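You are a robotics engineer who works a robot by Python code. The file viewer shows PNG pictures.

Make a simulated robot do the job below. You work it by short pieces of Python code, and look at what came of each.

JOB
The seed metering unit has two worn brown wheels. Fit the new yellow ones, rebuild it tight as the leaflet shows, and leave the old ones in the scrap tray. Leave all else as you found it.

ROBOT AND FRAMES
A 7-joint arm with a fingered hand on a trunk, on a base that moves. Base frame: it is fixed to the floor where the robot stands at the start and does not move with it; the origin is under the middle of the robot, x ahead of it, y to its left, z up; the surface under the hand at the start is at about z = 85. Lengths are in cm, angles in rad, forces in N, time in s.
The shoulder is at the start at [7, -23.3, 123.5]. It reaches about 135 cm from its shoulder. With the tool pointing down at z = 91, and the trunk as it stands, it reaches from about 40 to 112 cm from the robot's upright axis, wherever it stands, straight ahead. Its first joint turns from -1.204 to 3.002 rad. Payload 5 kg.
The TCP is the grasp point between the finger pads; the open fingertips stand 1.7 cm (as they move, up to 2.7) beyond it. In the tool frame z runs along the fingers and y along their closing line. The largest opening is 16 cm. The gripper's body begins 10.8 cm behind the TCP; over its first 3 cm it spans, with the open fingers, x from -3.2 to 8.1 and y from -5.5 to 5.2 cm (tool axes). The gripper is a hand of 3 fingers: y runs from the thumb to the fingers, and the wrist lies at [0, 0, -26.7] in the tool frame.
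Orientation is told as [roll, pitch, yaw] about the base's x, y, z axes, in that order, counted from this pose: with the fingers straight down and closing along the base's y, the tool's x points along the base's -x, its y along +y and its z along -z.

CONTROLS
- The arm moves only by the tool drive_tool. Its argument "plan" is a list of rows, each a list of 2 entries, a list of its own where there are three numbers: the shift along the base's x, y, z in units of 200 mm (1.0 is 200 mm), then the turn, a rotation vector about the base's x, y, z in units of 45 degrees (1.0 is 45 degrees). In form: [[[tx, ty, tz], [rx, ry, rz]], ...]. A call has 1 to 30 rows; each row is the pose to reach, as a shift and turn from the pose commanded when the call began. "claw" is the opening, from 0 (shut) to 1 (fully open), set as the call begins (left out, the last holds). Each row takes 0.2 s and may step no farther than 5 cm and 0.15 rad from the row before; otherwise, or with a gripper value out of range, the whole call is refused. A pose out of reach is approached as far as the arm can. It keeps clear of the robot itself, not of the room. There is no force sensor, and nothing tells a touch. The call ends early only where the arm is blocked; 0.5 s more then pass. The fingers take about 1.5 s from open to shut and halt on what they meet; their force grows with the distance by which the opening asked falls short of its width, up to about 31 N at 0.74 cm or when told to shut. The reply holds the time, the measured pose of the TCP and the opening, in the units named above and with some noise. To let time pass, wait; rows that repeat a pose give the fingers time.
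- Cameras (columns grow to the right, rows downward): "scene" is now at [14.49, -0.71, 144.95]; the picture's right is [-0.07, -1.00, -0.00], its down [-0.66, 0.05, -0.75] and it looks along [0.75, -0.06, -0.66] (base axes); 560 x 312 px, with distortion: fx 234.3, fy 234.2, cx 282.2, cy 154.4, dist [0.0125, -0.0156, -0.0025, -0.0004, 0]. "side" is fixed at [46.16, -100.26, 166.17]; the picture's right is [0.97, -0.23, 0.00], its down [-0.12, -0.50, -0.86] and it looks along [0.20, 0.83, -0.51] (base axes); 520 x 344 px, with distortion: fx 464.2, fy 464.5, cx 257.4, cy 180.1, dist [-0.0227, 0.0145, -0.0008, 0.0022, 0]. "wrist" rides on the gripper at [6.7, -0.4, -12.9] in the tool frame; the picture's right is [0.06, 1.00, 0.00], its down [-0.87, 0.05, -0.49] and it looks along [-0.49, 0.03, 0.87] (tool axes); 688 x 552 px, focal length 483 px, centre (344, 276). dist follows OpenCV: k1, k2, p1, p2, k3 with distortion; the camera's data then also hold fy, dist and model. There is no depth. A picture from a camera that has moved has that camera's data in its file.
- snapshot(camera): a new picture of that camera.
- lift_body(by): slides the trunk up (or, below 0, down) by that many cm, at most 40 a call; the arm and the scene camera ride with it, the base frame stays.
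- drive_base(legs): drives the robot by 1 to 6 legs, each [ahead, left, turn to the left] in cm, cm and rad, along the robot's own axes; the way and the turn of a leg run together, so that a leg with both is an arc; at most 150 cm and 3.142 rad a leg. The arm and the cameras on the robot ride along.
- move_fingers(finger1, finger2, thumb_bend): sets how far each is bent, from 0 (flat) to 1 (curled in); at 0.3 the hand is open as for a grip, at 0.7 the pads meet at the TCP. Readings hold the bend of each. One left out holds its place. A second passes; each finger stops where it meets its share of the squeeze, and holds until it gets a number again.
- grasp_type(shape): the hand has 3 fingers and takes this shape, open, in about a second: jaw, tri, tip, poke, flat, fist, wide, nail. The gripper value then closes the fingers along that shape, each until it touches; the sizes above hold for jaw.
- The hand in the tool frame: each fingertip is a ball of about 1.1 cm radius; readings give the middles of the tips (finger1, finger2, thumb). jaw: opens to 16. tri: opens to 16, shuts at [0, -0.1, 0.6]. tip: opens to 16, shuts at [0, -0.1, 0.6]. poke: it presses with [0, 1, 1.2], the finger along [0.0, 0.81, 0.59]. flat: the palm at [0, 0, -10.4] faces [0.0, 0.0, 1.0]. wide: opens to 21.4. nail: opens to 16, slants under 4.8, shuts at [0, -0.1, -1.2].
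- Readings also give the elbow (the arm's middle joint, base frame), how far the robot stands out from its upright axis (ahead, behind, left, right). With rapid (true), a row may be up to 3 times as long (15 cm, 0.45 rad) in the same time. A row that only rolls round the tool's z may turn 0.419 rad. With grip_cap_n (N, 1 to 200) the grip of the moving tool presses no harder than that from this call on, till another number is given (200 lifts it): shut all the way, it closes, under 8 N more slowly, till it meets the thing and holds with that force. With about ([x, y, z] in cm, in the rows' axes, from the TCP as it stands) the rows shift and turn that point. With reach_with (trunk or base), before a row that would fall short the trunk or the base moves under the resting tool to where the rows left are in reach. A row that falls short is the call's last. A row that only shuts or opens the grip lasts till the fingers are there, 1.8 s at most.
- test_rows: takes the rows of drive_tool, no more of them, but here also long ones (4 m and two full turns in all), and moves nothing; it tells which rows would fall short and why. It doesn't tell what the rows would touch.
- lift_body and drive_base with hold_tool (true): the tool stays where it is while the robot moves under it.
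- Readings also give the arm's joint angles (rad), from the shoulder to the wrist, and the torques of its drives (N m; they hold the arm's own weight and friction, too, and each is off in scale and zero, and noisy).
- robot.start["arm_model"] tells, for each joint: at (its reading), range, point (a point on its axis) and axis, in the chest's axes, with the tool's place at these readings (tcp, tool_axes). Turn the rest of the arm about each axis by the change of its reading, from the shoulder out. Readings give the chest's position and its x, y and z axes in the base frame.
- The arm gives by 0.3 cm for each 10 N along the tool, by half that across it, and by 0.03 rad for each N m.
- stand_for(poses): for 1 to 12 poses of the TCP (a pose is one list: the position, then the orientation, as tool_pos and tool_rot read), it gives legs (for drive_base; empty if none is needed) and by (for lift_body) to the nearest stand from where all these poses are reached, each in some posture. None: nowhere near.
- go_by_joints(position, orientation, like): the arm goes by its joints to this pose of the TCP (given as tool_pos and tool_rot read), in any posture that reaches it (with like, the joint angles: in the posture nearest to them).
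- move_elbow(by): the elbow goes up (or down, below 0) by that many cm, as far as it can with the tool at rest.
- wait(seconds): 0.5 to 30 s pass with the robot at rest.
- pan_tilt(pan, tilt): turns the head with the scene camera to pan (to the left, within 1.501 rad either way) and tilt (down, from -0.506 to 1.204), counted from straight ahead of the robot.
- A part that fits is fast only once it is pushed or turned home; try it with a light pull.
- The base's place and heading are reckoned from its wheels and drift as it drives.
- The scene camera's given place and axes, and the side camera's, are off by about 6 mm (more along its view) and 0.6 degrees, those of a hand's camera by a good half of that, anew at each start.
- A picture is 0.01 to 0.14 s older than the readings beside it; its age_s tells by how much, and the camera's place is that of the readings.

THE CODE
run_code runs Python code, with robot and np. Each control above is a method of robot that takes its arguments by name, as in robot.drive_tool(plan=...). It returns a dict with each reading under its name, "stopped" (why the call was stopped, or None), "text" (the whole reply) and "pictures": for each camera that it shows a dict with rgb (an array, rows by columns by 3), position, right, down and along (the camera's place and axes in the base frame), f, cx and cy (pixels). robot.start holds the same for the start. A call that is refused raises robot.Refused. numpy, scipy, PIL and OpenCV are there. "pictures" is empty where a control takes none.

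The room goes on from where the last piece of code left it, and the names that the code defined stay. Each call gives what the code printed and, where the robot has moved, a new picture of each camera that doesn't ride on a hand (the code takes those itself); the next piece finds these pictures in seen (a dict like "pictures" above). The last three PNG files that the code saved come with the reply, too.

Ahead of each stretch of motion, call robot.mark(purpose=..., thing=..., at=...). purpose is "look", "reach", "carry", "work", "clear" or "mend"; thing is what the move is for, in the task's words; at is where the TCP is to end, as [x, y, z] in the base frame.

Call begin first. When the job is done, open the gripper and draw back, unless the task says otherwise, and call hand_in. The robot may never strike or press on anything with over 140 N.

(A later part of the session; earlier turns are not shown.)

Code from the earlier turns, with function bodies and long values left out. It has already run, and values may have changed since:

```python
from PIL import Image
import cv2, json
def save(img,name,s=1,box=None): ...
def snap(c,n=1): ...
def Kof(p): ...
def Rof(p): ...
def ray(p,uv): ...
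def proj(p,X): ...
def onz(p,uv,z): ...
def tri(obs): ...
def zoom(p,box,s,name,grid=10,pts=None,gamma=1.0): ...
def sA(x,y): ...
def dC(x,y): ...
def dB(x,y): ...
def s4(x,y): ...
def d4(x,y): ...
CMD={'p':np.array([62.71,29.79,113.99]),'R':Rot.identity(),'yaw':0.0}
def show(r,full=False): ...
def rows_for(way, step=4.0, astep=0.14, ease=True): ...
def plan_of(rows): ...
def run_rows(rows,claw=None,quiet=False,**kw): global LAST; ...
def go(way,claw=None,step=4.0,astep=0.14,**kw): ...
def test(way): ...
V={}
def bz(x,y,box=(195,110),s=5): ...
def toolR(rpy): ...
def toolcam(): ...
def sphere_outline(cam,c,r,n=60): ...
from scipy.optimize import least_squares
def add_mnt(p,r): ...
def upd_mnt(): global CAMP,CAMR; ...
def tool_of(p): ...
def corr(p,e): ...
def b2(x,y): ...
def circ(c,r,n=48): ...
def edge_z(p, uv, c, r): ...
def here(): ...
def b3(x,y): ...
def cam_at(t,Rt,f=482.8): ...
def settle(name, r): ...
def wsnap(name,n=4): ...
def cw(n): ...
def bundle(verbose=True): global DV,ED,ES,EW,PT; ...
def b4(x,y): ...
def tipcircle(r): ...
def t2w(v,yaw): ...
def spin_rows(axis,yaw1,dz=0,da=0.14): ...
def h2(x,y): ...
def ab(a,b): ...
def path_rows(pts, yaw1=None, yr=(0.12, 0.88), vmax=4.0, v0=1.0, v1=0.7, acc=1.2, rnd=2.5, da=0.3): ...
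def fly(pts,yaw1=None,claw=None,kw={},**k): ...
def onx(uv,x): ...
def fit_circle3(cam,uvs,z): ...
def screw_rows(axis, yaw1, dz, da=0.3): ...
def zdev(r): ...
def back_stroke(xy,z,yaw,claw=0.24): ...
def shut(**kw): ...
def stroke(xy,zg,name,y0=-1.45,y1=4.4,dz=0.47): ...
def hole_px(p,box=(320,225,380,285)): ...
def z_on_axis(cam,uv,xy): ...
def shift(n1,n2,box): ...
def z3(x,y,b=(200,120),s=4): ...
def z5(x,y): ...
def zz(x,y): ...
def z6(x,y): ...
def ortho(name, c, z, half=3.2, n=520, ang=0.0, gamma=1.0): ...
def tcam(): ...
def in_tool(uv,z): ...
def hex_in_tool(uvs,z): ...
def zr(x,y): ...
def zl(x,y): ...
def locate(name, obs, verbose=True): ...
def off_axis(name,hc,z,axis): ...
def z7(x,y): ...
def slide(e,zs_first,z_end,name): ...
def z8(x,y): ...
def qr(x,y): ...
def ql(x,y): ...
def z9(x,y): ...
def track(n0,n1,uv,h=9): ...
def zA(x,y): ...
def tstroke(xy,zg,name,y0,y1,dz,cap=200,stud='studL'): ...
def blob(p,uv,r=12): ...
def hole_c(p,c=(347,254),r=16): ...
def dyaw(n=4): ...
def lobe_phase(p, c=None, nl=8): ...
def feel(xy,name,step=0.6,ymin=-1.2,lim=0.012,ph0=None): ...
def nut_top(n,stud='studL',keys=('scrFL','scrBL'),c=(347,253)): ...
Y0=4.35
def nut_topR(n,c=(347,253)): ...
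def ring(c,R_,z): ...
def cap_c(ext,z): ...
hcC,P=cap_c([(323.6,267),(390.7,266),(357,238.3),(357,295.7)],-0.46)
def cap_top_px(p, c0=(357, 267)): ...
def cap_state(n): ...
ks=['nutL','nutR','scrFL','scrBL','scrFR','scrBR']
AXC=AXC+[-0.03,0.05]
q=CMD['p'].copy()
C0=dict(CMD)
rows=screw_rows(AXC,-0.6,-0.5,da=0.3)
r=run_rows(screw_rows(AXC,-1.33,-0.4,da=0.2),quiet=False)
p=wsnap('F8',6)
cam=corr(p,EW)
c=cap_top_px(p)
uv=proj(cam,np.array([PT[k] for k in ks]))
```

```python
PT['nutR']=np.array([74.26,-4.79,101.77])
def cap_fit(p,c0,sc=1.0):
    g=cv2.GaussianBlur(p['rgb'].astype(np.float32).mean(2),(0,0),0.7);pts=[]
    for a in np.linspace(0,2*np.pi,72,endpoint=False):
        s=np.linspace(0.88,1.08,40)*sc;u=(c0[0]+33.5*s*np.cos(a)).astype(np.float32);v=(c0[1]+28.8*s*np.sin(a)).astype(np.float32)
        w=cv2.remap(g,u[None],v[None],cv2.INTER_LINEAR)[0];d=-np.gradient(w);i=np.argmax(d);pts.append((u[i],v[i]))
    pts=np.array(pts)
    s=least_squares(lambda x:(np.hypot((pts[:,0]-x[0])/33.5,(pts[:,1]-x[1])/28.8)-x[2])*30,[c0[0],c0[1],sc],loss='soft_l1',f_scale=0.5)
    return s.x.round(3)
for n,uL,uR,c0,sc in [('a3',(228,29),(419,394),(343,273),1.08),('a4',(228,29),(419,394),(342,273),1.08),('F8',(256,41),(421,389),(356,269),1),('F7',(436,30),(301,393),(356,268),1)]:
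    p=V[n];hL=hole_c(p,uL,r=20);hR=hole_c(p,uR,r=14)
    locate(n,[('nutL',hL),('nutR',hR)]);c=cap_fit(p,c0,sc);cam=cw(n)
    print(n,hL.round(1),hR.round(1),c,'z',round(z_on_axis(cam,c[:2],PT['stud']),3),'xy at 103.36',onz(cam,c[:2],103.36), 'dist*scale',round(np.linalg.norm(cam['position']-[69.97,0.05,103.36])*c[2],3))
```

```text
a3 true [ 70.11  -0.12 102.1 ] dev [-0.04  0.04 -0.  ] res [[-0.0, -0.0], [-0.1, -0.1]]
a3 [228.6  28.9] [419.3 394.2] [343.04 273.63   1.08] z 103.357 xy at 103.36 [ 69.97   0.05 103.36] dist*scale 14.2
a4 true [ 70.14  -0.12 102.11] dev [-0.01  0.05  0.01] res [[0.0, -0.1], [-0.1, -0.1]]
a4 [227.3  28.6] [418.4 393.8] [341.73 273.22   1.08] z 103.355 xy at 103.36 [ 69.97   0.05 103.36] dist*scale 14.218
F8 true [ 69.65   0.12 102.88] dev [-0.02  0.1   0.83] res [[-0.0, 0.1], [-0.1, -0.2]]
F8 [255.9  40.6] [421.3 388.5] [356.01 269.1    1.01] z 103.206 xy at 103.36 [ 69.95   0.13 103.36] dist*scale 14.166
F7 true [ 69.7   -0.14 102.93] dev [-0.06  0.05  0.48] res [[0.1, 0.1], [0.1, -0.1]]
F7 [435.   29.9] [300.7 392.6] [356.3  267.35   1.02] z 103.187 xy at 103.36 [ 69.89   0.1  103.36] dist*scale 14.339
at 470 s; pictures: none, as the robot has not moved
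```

```python
def auto_loc(n):
    p=V[n];cam=corr(p,EW);obs=[]
    for k in ['nutL','nutR']:
        u=proj(cam,np.array([PT[k]]))[0]
        if 22<u[0]<660 and 22<u[1]<530:
            px=p['rgb'][int(u[1])-16:int(u[1])+16,int(u[0])-16:int(u[0])+16].reshape(-1,3).astype(float)
            if np.median(px[:,2]-px[:,0])>25: obs.append((k,hole_c(p,(int(round(u[0])),int(round(u[1]))),r=19 if u[1]<200 else 14)))
    if obs: locate(n,obs,verbose=False)
    return [o[0] for o in obs]
for n,c0,sc in [('a4',(342,273),1.08),('a5',(343,271),1.08),('a6',(345.5,272.5),1.08),('a7',(345,274.5),1.08),('a8',(346,274.5),1.08),('F4',(357,268),1),('F5',(357,268),1),('F6',(357.5,268),1),('F7',(356,268),1),('F8',(356,269),1)]:
    o=auto_loc(n);c=cap_fit(V[n],c0,sc);cam=cw(n) if o else corr(V[n],EW)
    print(n,o,c,'T',V[n].get('T'),'t',V[n]['t'],'z',round(z_on_axis(cam,c[:2],PT['stud']),3))
```

```text
a4 ['nutR'] [341.73 273.22   1.08] T [ 70.14  -0.13 102.1 ] t [ 70.18  -0.16 102.14] z 103.366
a5 ['nutL'] [342.23 272.14   1.11] T [ 70.21   0.27 102.14] t [ 70.27   0.25 102.13] z 103.482
a6 ['nutR'] [345.76 272.7    1.11] T [ 69.87   0.3  102.4 ] t [ 69.89   0.29 102.4 ] z 103.683
a7 ['nutL'] [345.02 274.43   1.08] T [ 70.    -0.17 102.7 ] t [ 69.94  -0.18 102.73] z 103.998
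a8 ['nutL'] [345.23 274.44   1.08] T [ 70.05  -0.12 103.14] t [ 70.07  -0.15 103.14] z 104.335
F4 ['nutL'] [356.83 267.98   1.  ] T [ 69.74   0.27 103.96] t [ 69.8    0.2  103.95] z 104.243
F5 ['nutL'] [356.78 268.39   0.99] T [ 69.74   0.25 103.69] t [ 69.77   0.15 103.7 ] z 104.058
F6 ['nutR'] [358.19 266.99   1.02] T [ 70.29  -0.11 103.25] t [ 70.31  -0.21 103.24] z 103.439
F7 ['nutL', 'nutR'] [356.3  267.35   1.02] T [ 69.7   -0.14 102.92] t [ 69.66  -0.2  102.93] z 103.187
F8 ['nutR'] [356.01 269.1    1.01] T [ 69.65   0.13 102.89] t [ 69.71   0.12 102.92] z 103.191
at 470 s; pictures: none, as the robot has not moved
```

```python
XC=np.array([69.95,0.02])
r=back_stroke(XC,102.72,-1.33+7*np.pi/6,claw=0.25)
p=wsnap('G0',5);o=auto_loc('G0');c=cap_fit(p,(348,268),1.0);print(o,c,z_on_axis(cw('G0'),c[:2],PT['stud']) if o else None)
zoom(p,(200,130,520,400),3,'a.png',grid=20,gamma=0.7)
r=shut(grip_cap_n=200);print('grip',tipcircle(r),zdev(r),r['joint torques'])
p=wsnap('G1',3)
r=run_rows(screw_rows(XC,CMD['yaw']-1.0,-0.08,da=0.25),quiet=True);print(tipcircle(r),r['joint torques'],r['stopped'])
p=wsnap('G2',3)
zoom(V['G1'],(200,130,520,400),3,'b.png',grid=20,gamma=0.7);zoom(V['G2'],(200,130,520,400),3,'c.png',grid=20,gamma=0.7)
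```

```text
G0 tool [ 69.99   0.02 102.94] minus cmd [ 0.04 -0.    0.22] rp mrad [ 1.35 -2.43] dyaw -0.0035
['nutL'] [347.01 266.17   0.99] 103.32257716270252
grip (array([ 0.01, -0.14]), np.float64(2.6057025141892542)) 0.15958433607673328 [49.07, 3.15, 12.94, -12.62, 0.0, -0.08, -0.96]
G1 tool [ 69.97  -0.01 102.88] minus cmd [ 0.02 -0.03  0.16] rp mrad [ 1.65 -4.1 ] dyaw -0.0034
(array([-0.09, -0.05]), np.float64(2.470861414118204)) [49.52, 5.63, 13.47, -10.18, -0.39, -0.45, -0.57] None
G2 tool [ 70.02  -0.04 102.9 ] minus cmd [ 0.07 -0.06  0.26] rp mrad [1.81 2.64] dyaw 0.0011
at 476 s; pictures: scene, side, a.png, b.png, c.png
```

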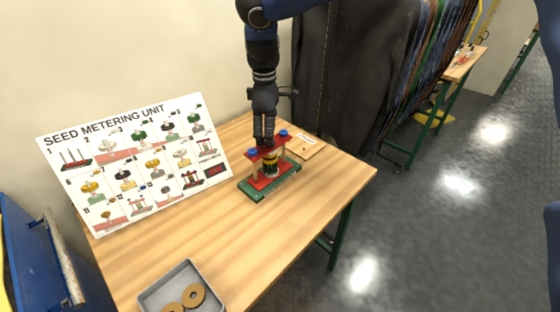

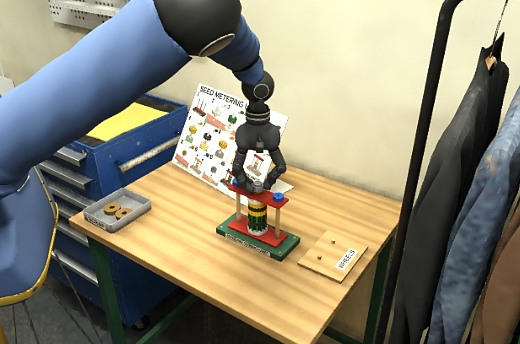

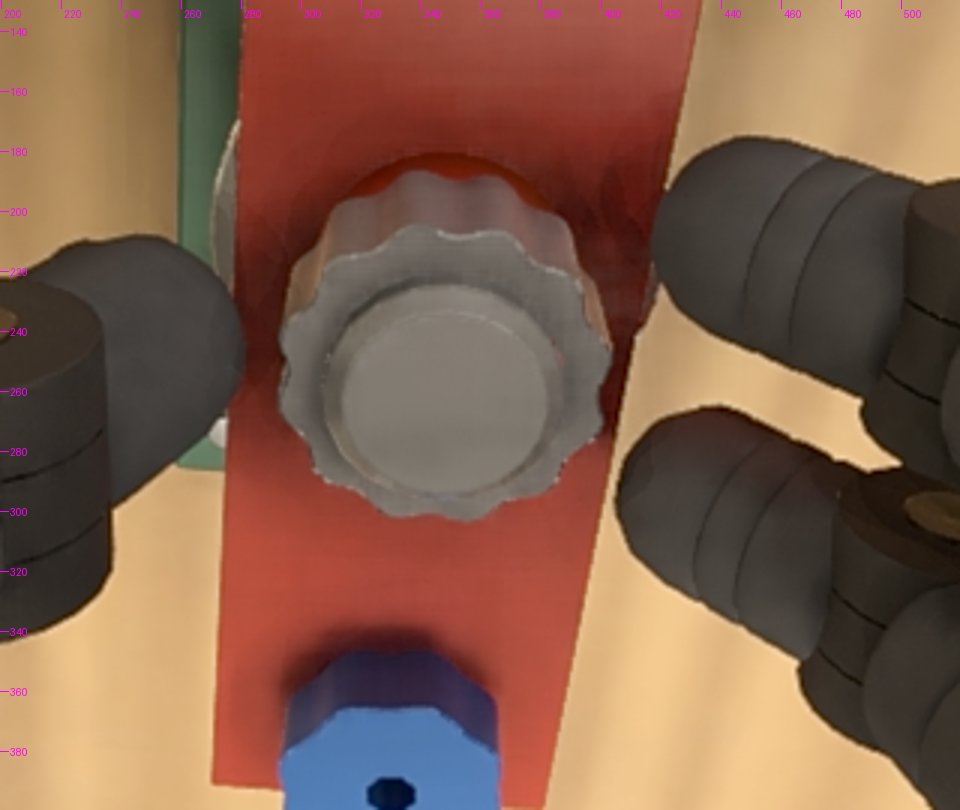

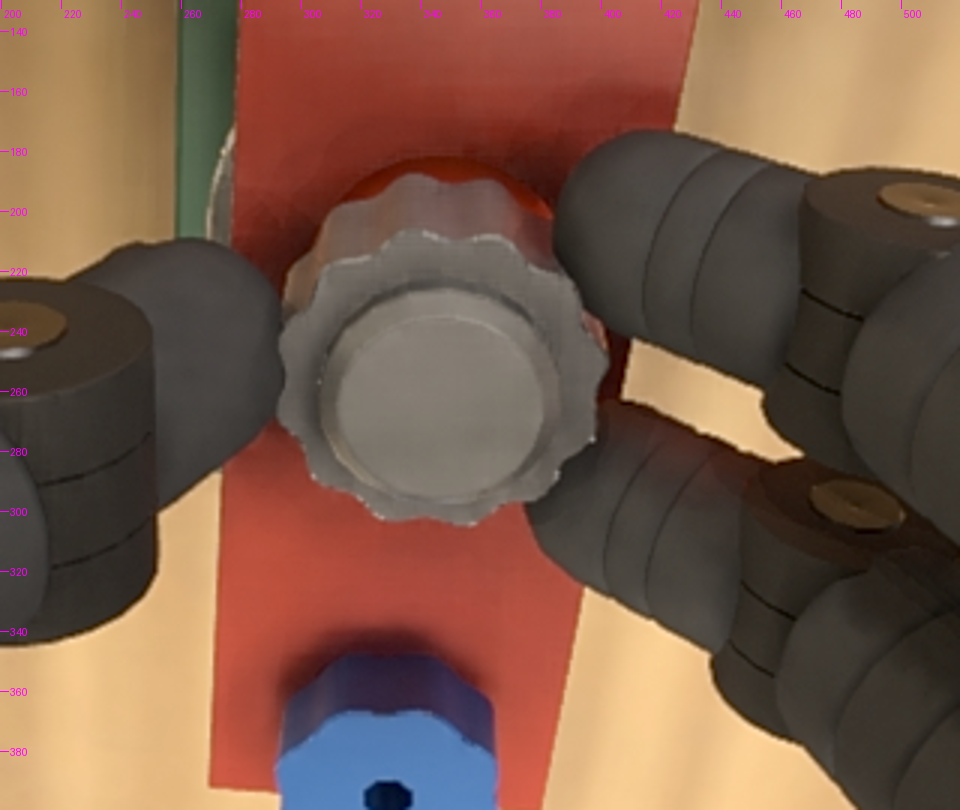

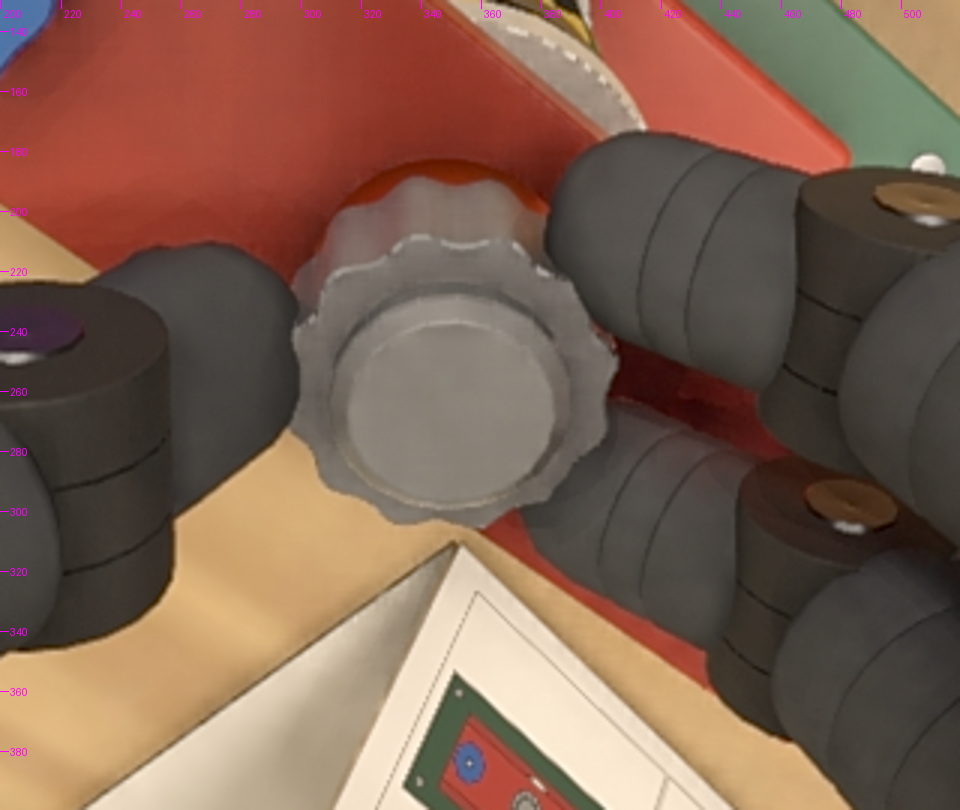

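```python
r=run_rows(screw_rows(XC,CMD['yaw']-2.3,-0.04,da=0.35),quiet=True);print(tipcircle(r),r['joint torques'],r['stopped'],r['fingertips'])
p=wsnap('G3',5);o=auto_loc('G3');c=cap_fit(p,(349,266),1.0);print(o,c,V['G3'].get('T'),z_on_axis(cw('G3'),c[:2],PT['stud']) if o else None)
zoom(V['G3'],(200,130,520,400),3,'a.png',grid=20,gamma=0.7)
```

```text
(array([-0.  , -0.14]), np.float64(2.4847125830295176)) [50.22, 3.15, 13.78, -9.17, -0.44, -0.54, -1.04] None [[1.45, 1.88, 0.64], [-1.51, 1.84, 0.6], [-0.04, -2.62, 0.4]]
G3 tool [ 69.93  -0.01 102.85] minus cmd [-0.02 -0.03  0.25] rp mrad [-0.45  3.03] dyaw -0.0027
['nutR'] [347.68 266.25   1.02] [ 69.95   0.04 102.83] 103.27573524631757
at 478 s; pictures: scene, side, a.png
```

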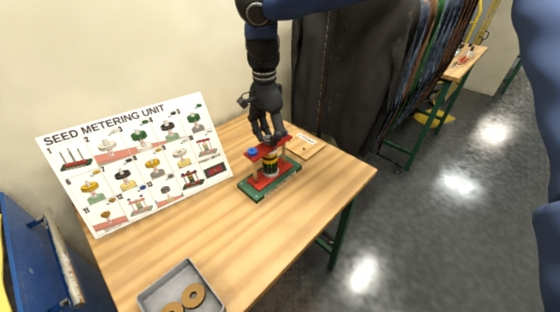

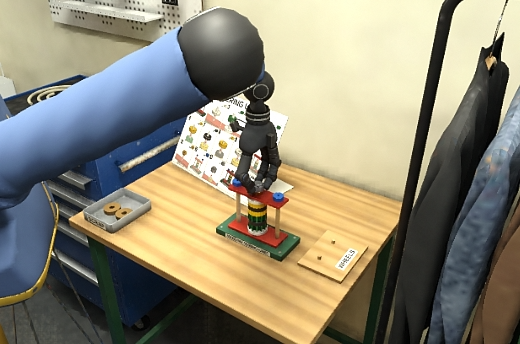

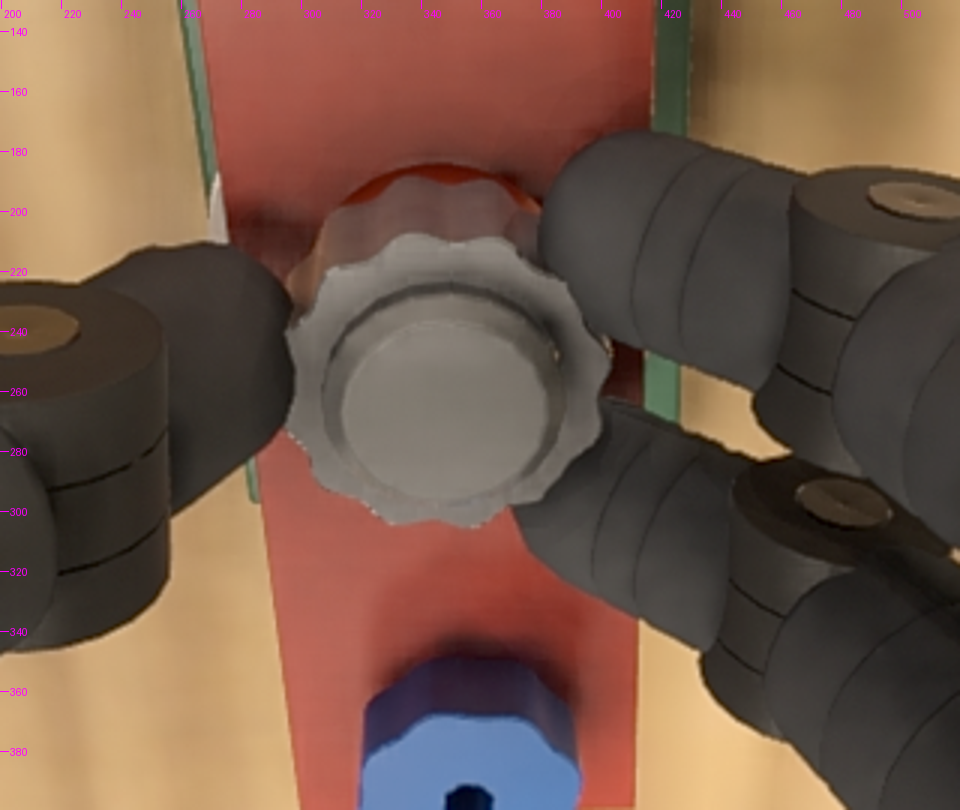

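```python
print(robot.start['tool_pos'],robot.start['tool_rot'])
END=(58.0,-16.0,118.0)
robot.mark(purpose='clear',thing='grey cap',at=list(END))
r=run_rows([(CMD['p']+[0,0,0.12],CMD['yaw'])],claw=0.3,quiet=True)
p=wsnap('H0',5);o=auto_loc('H0');c=cap_fit(p,(347,266),1.0);print(o,c,z_on_axis(cw('H0'),c[:2],PT['stud']))
zoom(p,(150,0,560,450),2,'a.png',grid=20,gamma=0.8)
r=fly([(XC[0],XC[1],110),END],claw=0.3,v0=0.8,v1=1.0,rnd=3,kw=dict(quiet=False))
```

```text
[62.71, 29.79, 113.99] [0.001, 0.0, 0.001]
H0 tool [ 70.     0.11 102.95] minus cmd [0.05 0.09 0.23] rp mrad [-1.24  4.23] dyaw 0.0008
['nutR'] [345.96 263.73   1.01] 103.28316007257978
t 481.2 pos [58.28, -16.03, 118.46] rot [0.0, 0.005, -0.965] w 4.85 stop None | cmd [ 58. -16. 118.] -0.965
   tips [[1.54, 3.5, 0.61], [-1.51, 3.51, 0.6], [-0.02, -3.64, 0.56]] q [2.531, 0.62, -2.08, 2.166, -1.229, 0.677, 2.428]
at 481 s; pictures: scene, side, a.png
```

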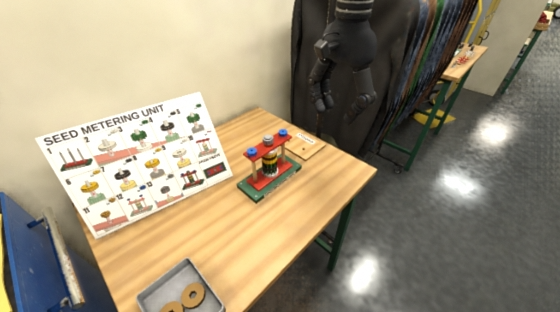

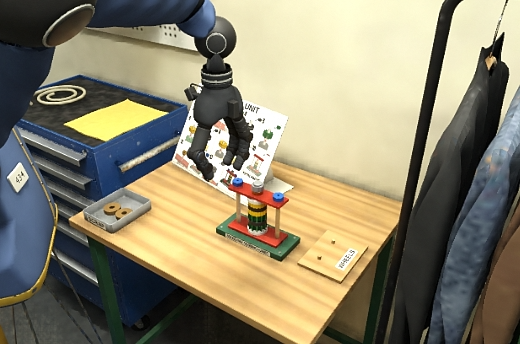

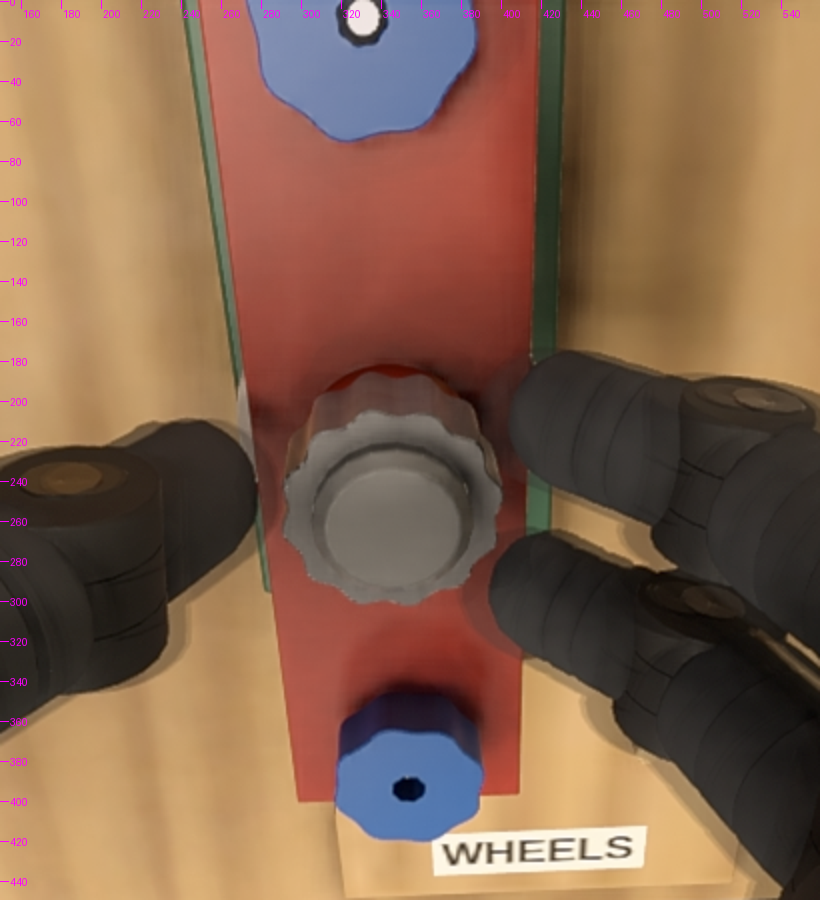

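```python
s=snap('side',10);s0=robot.start['pictures']['side']
def crop(p,b,k): return cv2.resize(p['rgb'][b[1]:b[3],b[0]:b[2]],None,fx=k,fy=k,interpolation=cv2.INTER_CUBIC)
b=(205,165,310,270)
Image.fromarray(np.hstack([crop(s0,b,7),crop(s,b,7)])).save('a.png')
b=(60,70,410,344)
Image.fromarray(np.hstack([crop(s0,b,2.2),crop(s,b,2.2)])).save('b.png')
c=snap('scene',10);Image.fromarray(crop(c,(120,110,340,312),4.5)).save('c.png')
```

```text
at 481 s; pictures: a.png, b.png, c.png
```

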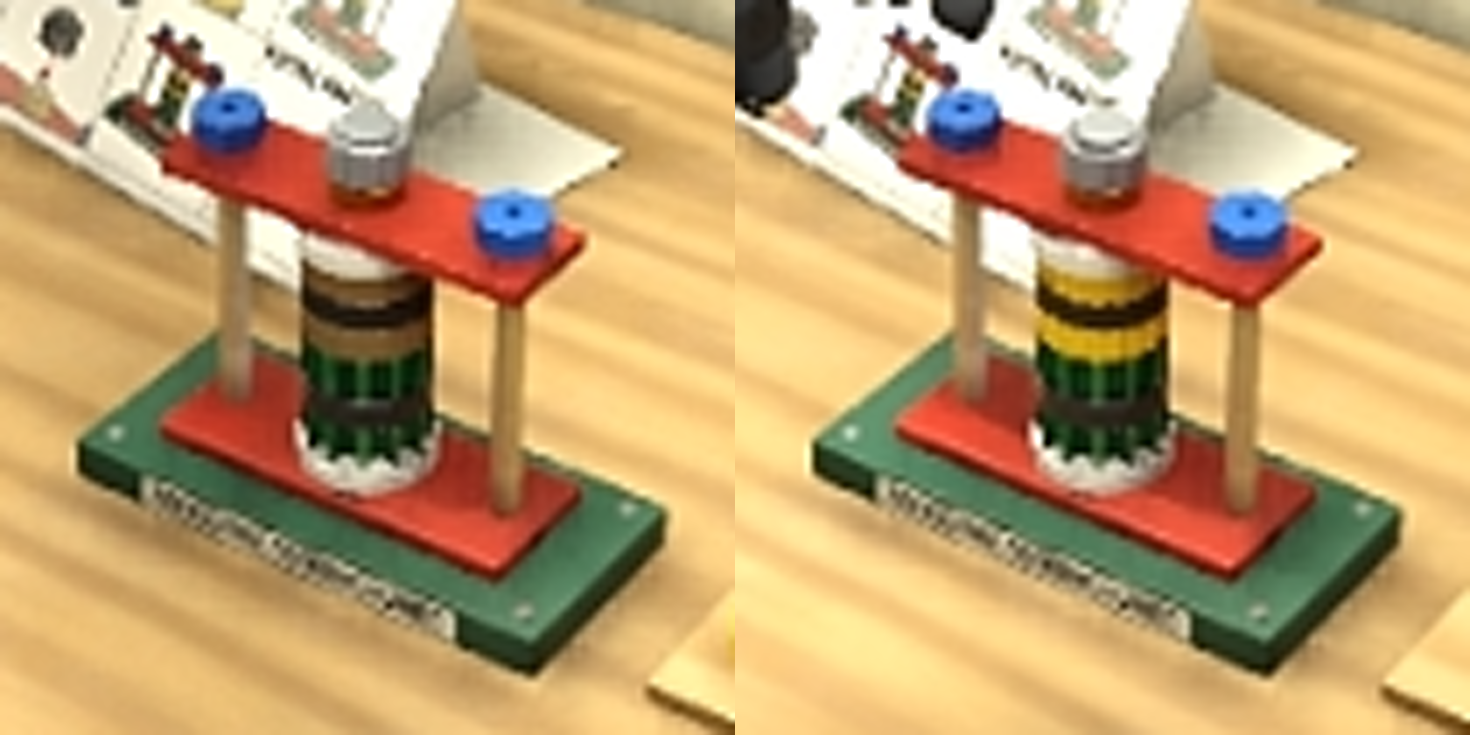

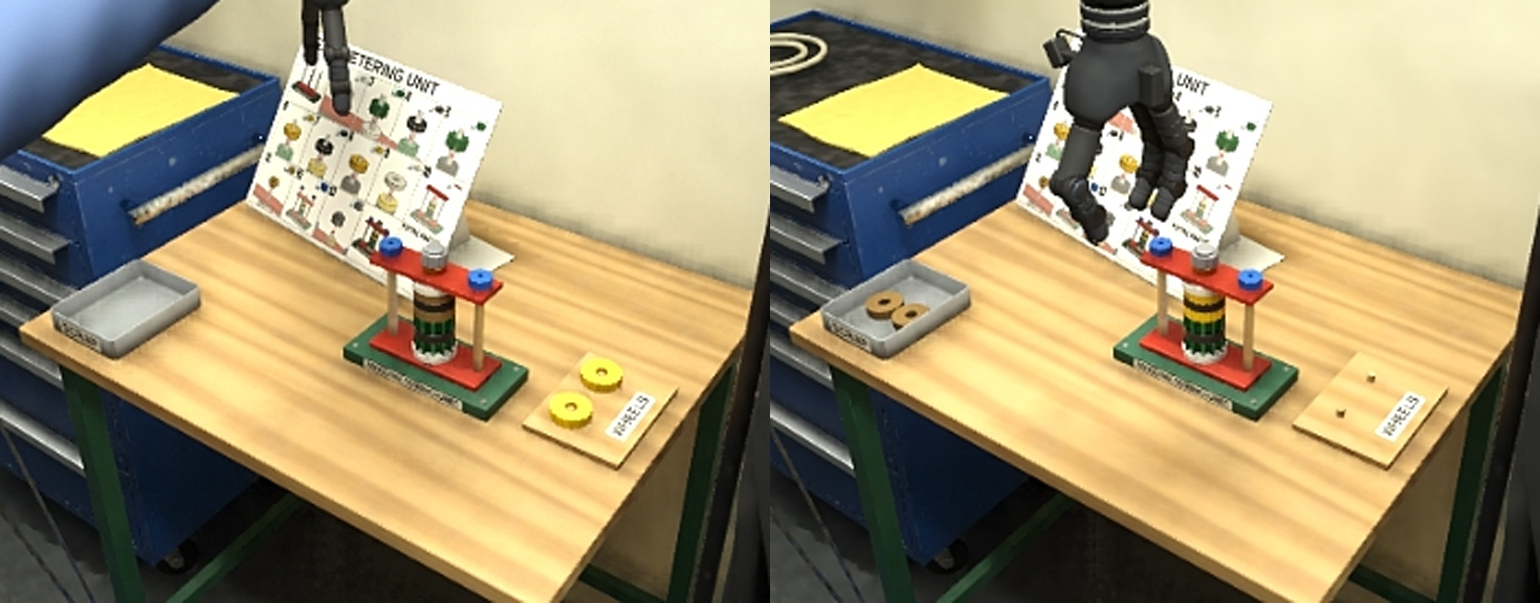

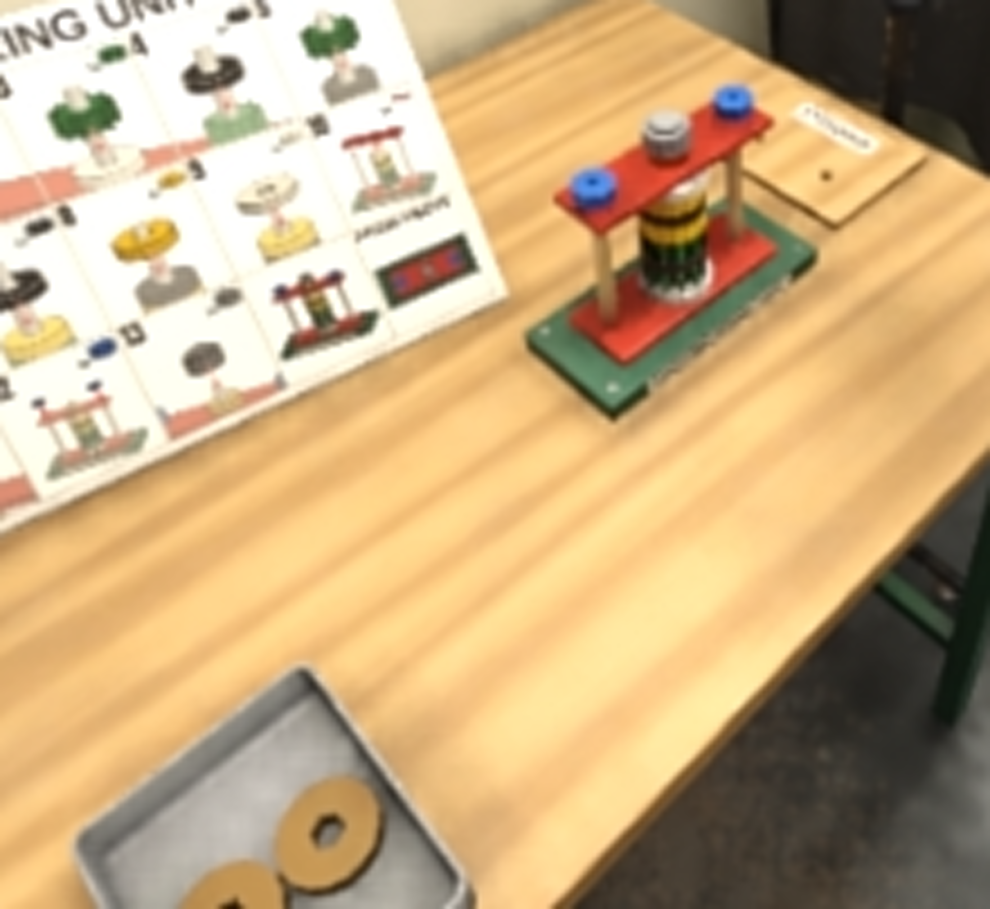

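Request:
hand_in()

```text
Handed in.
```

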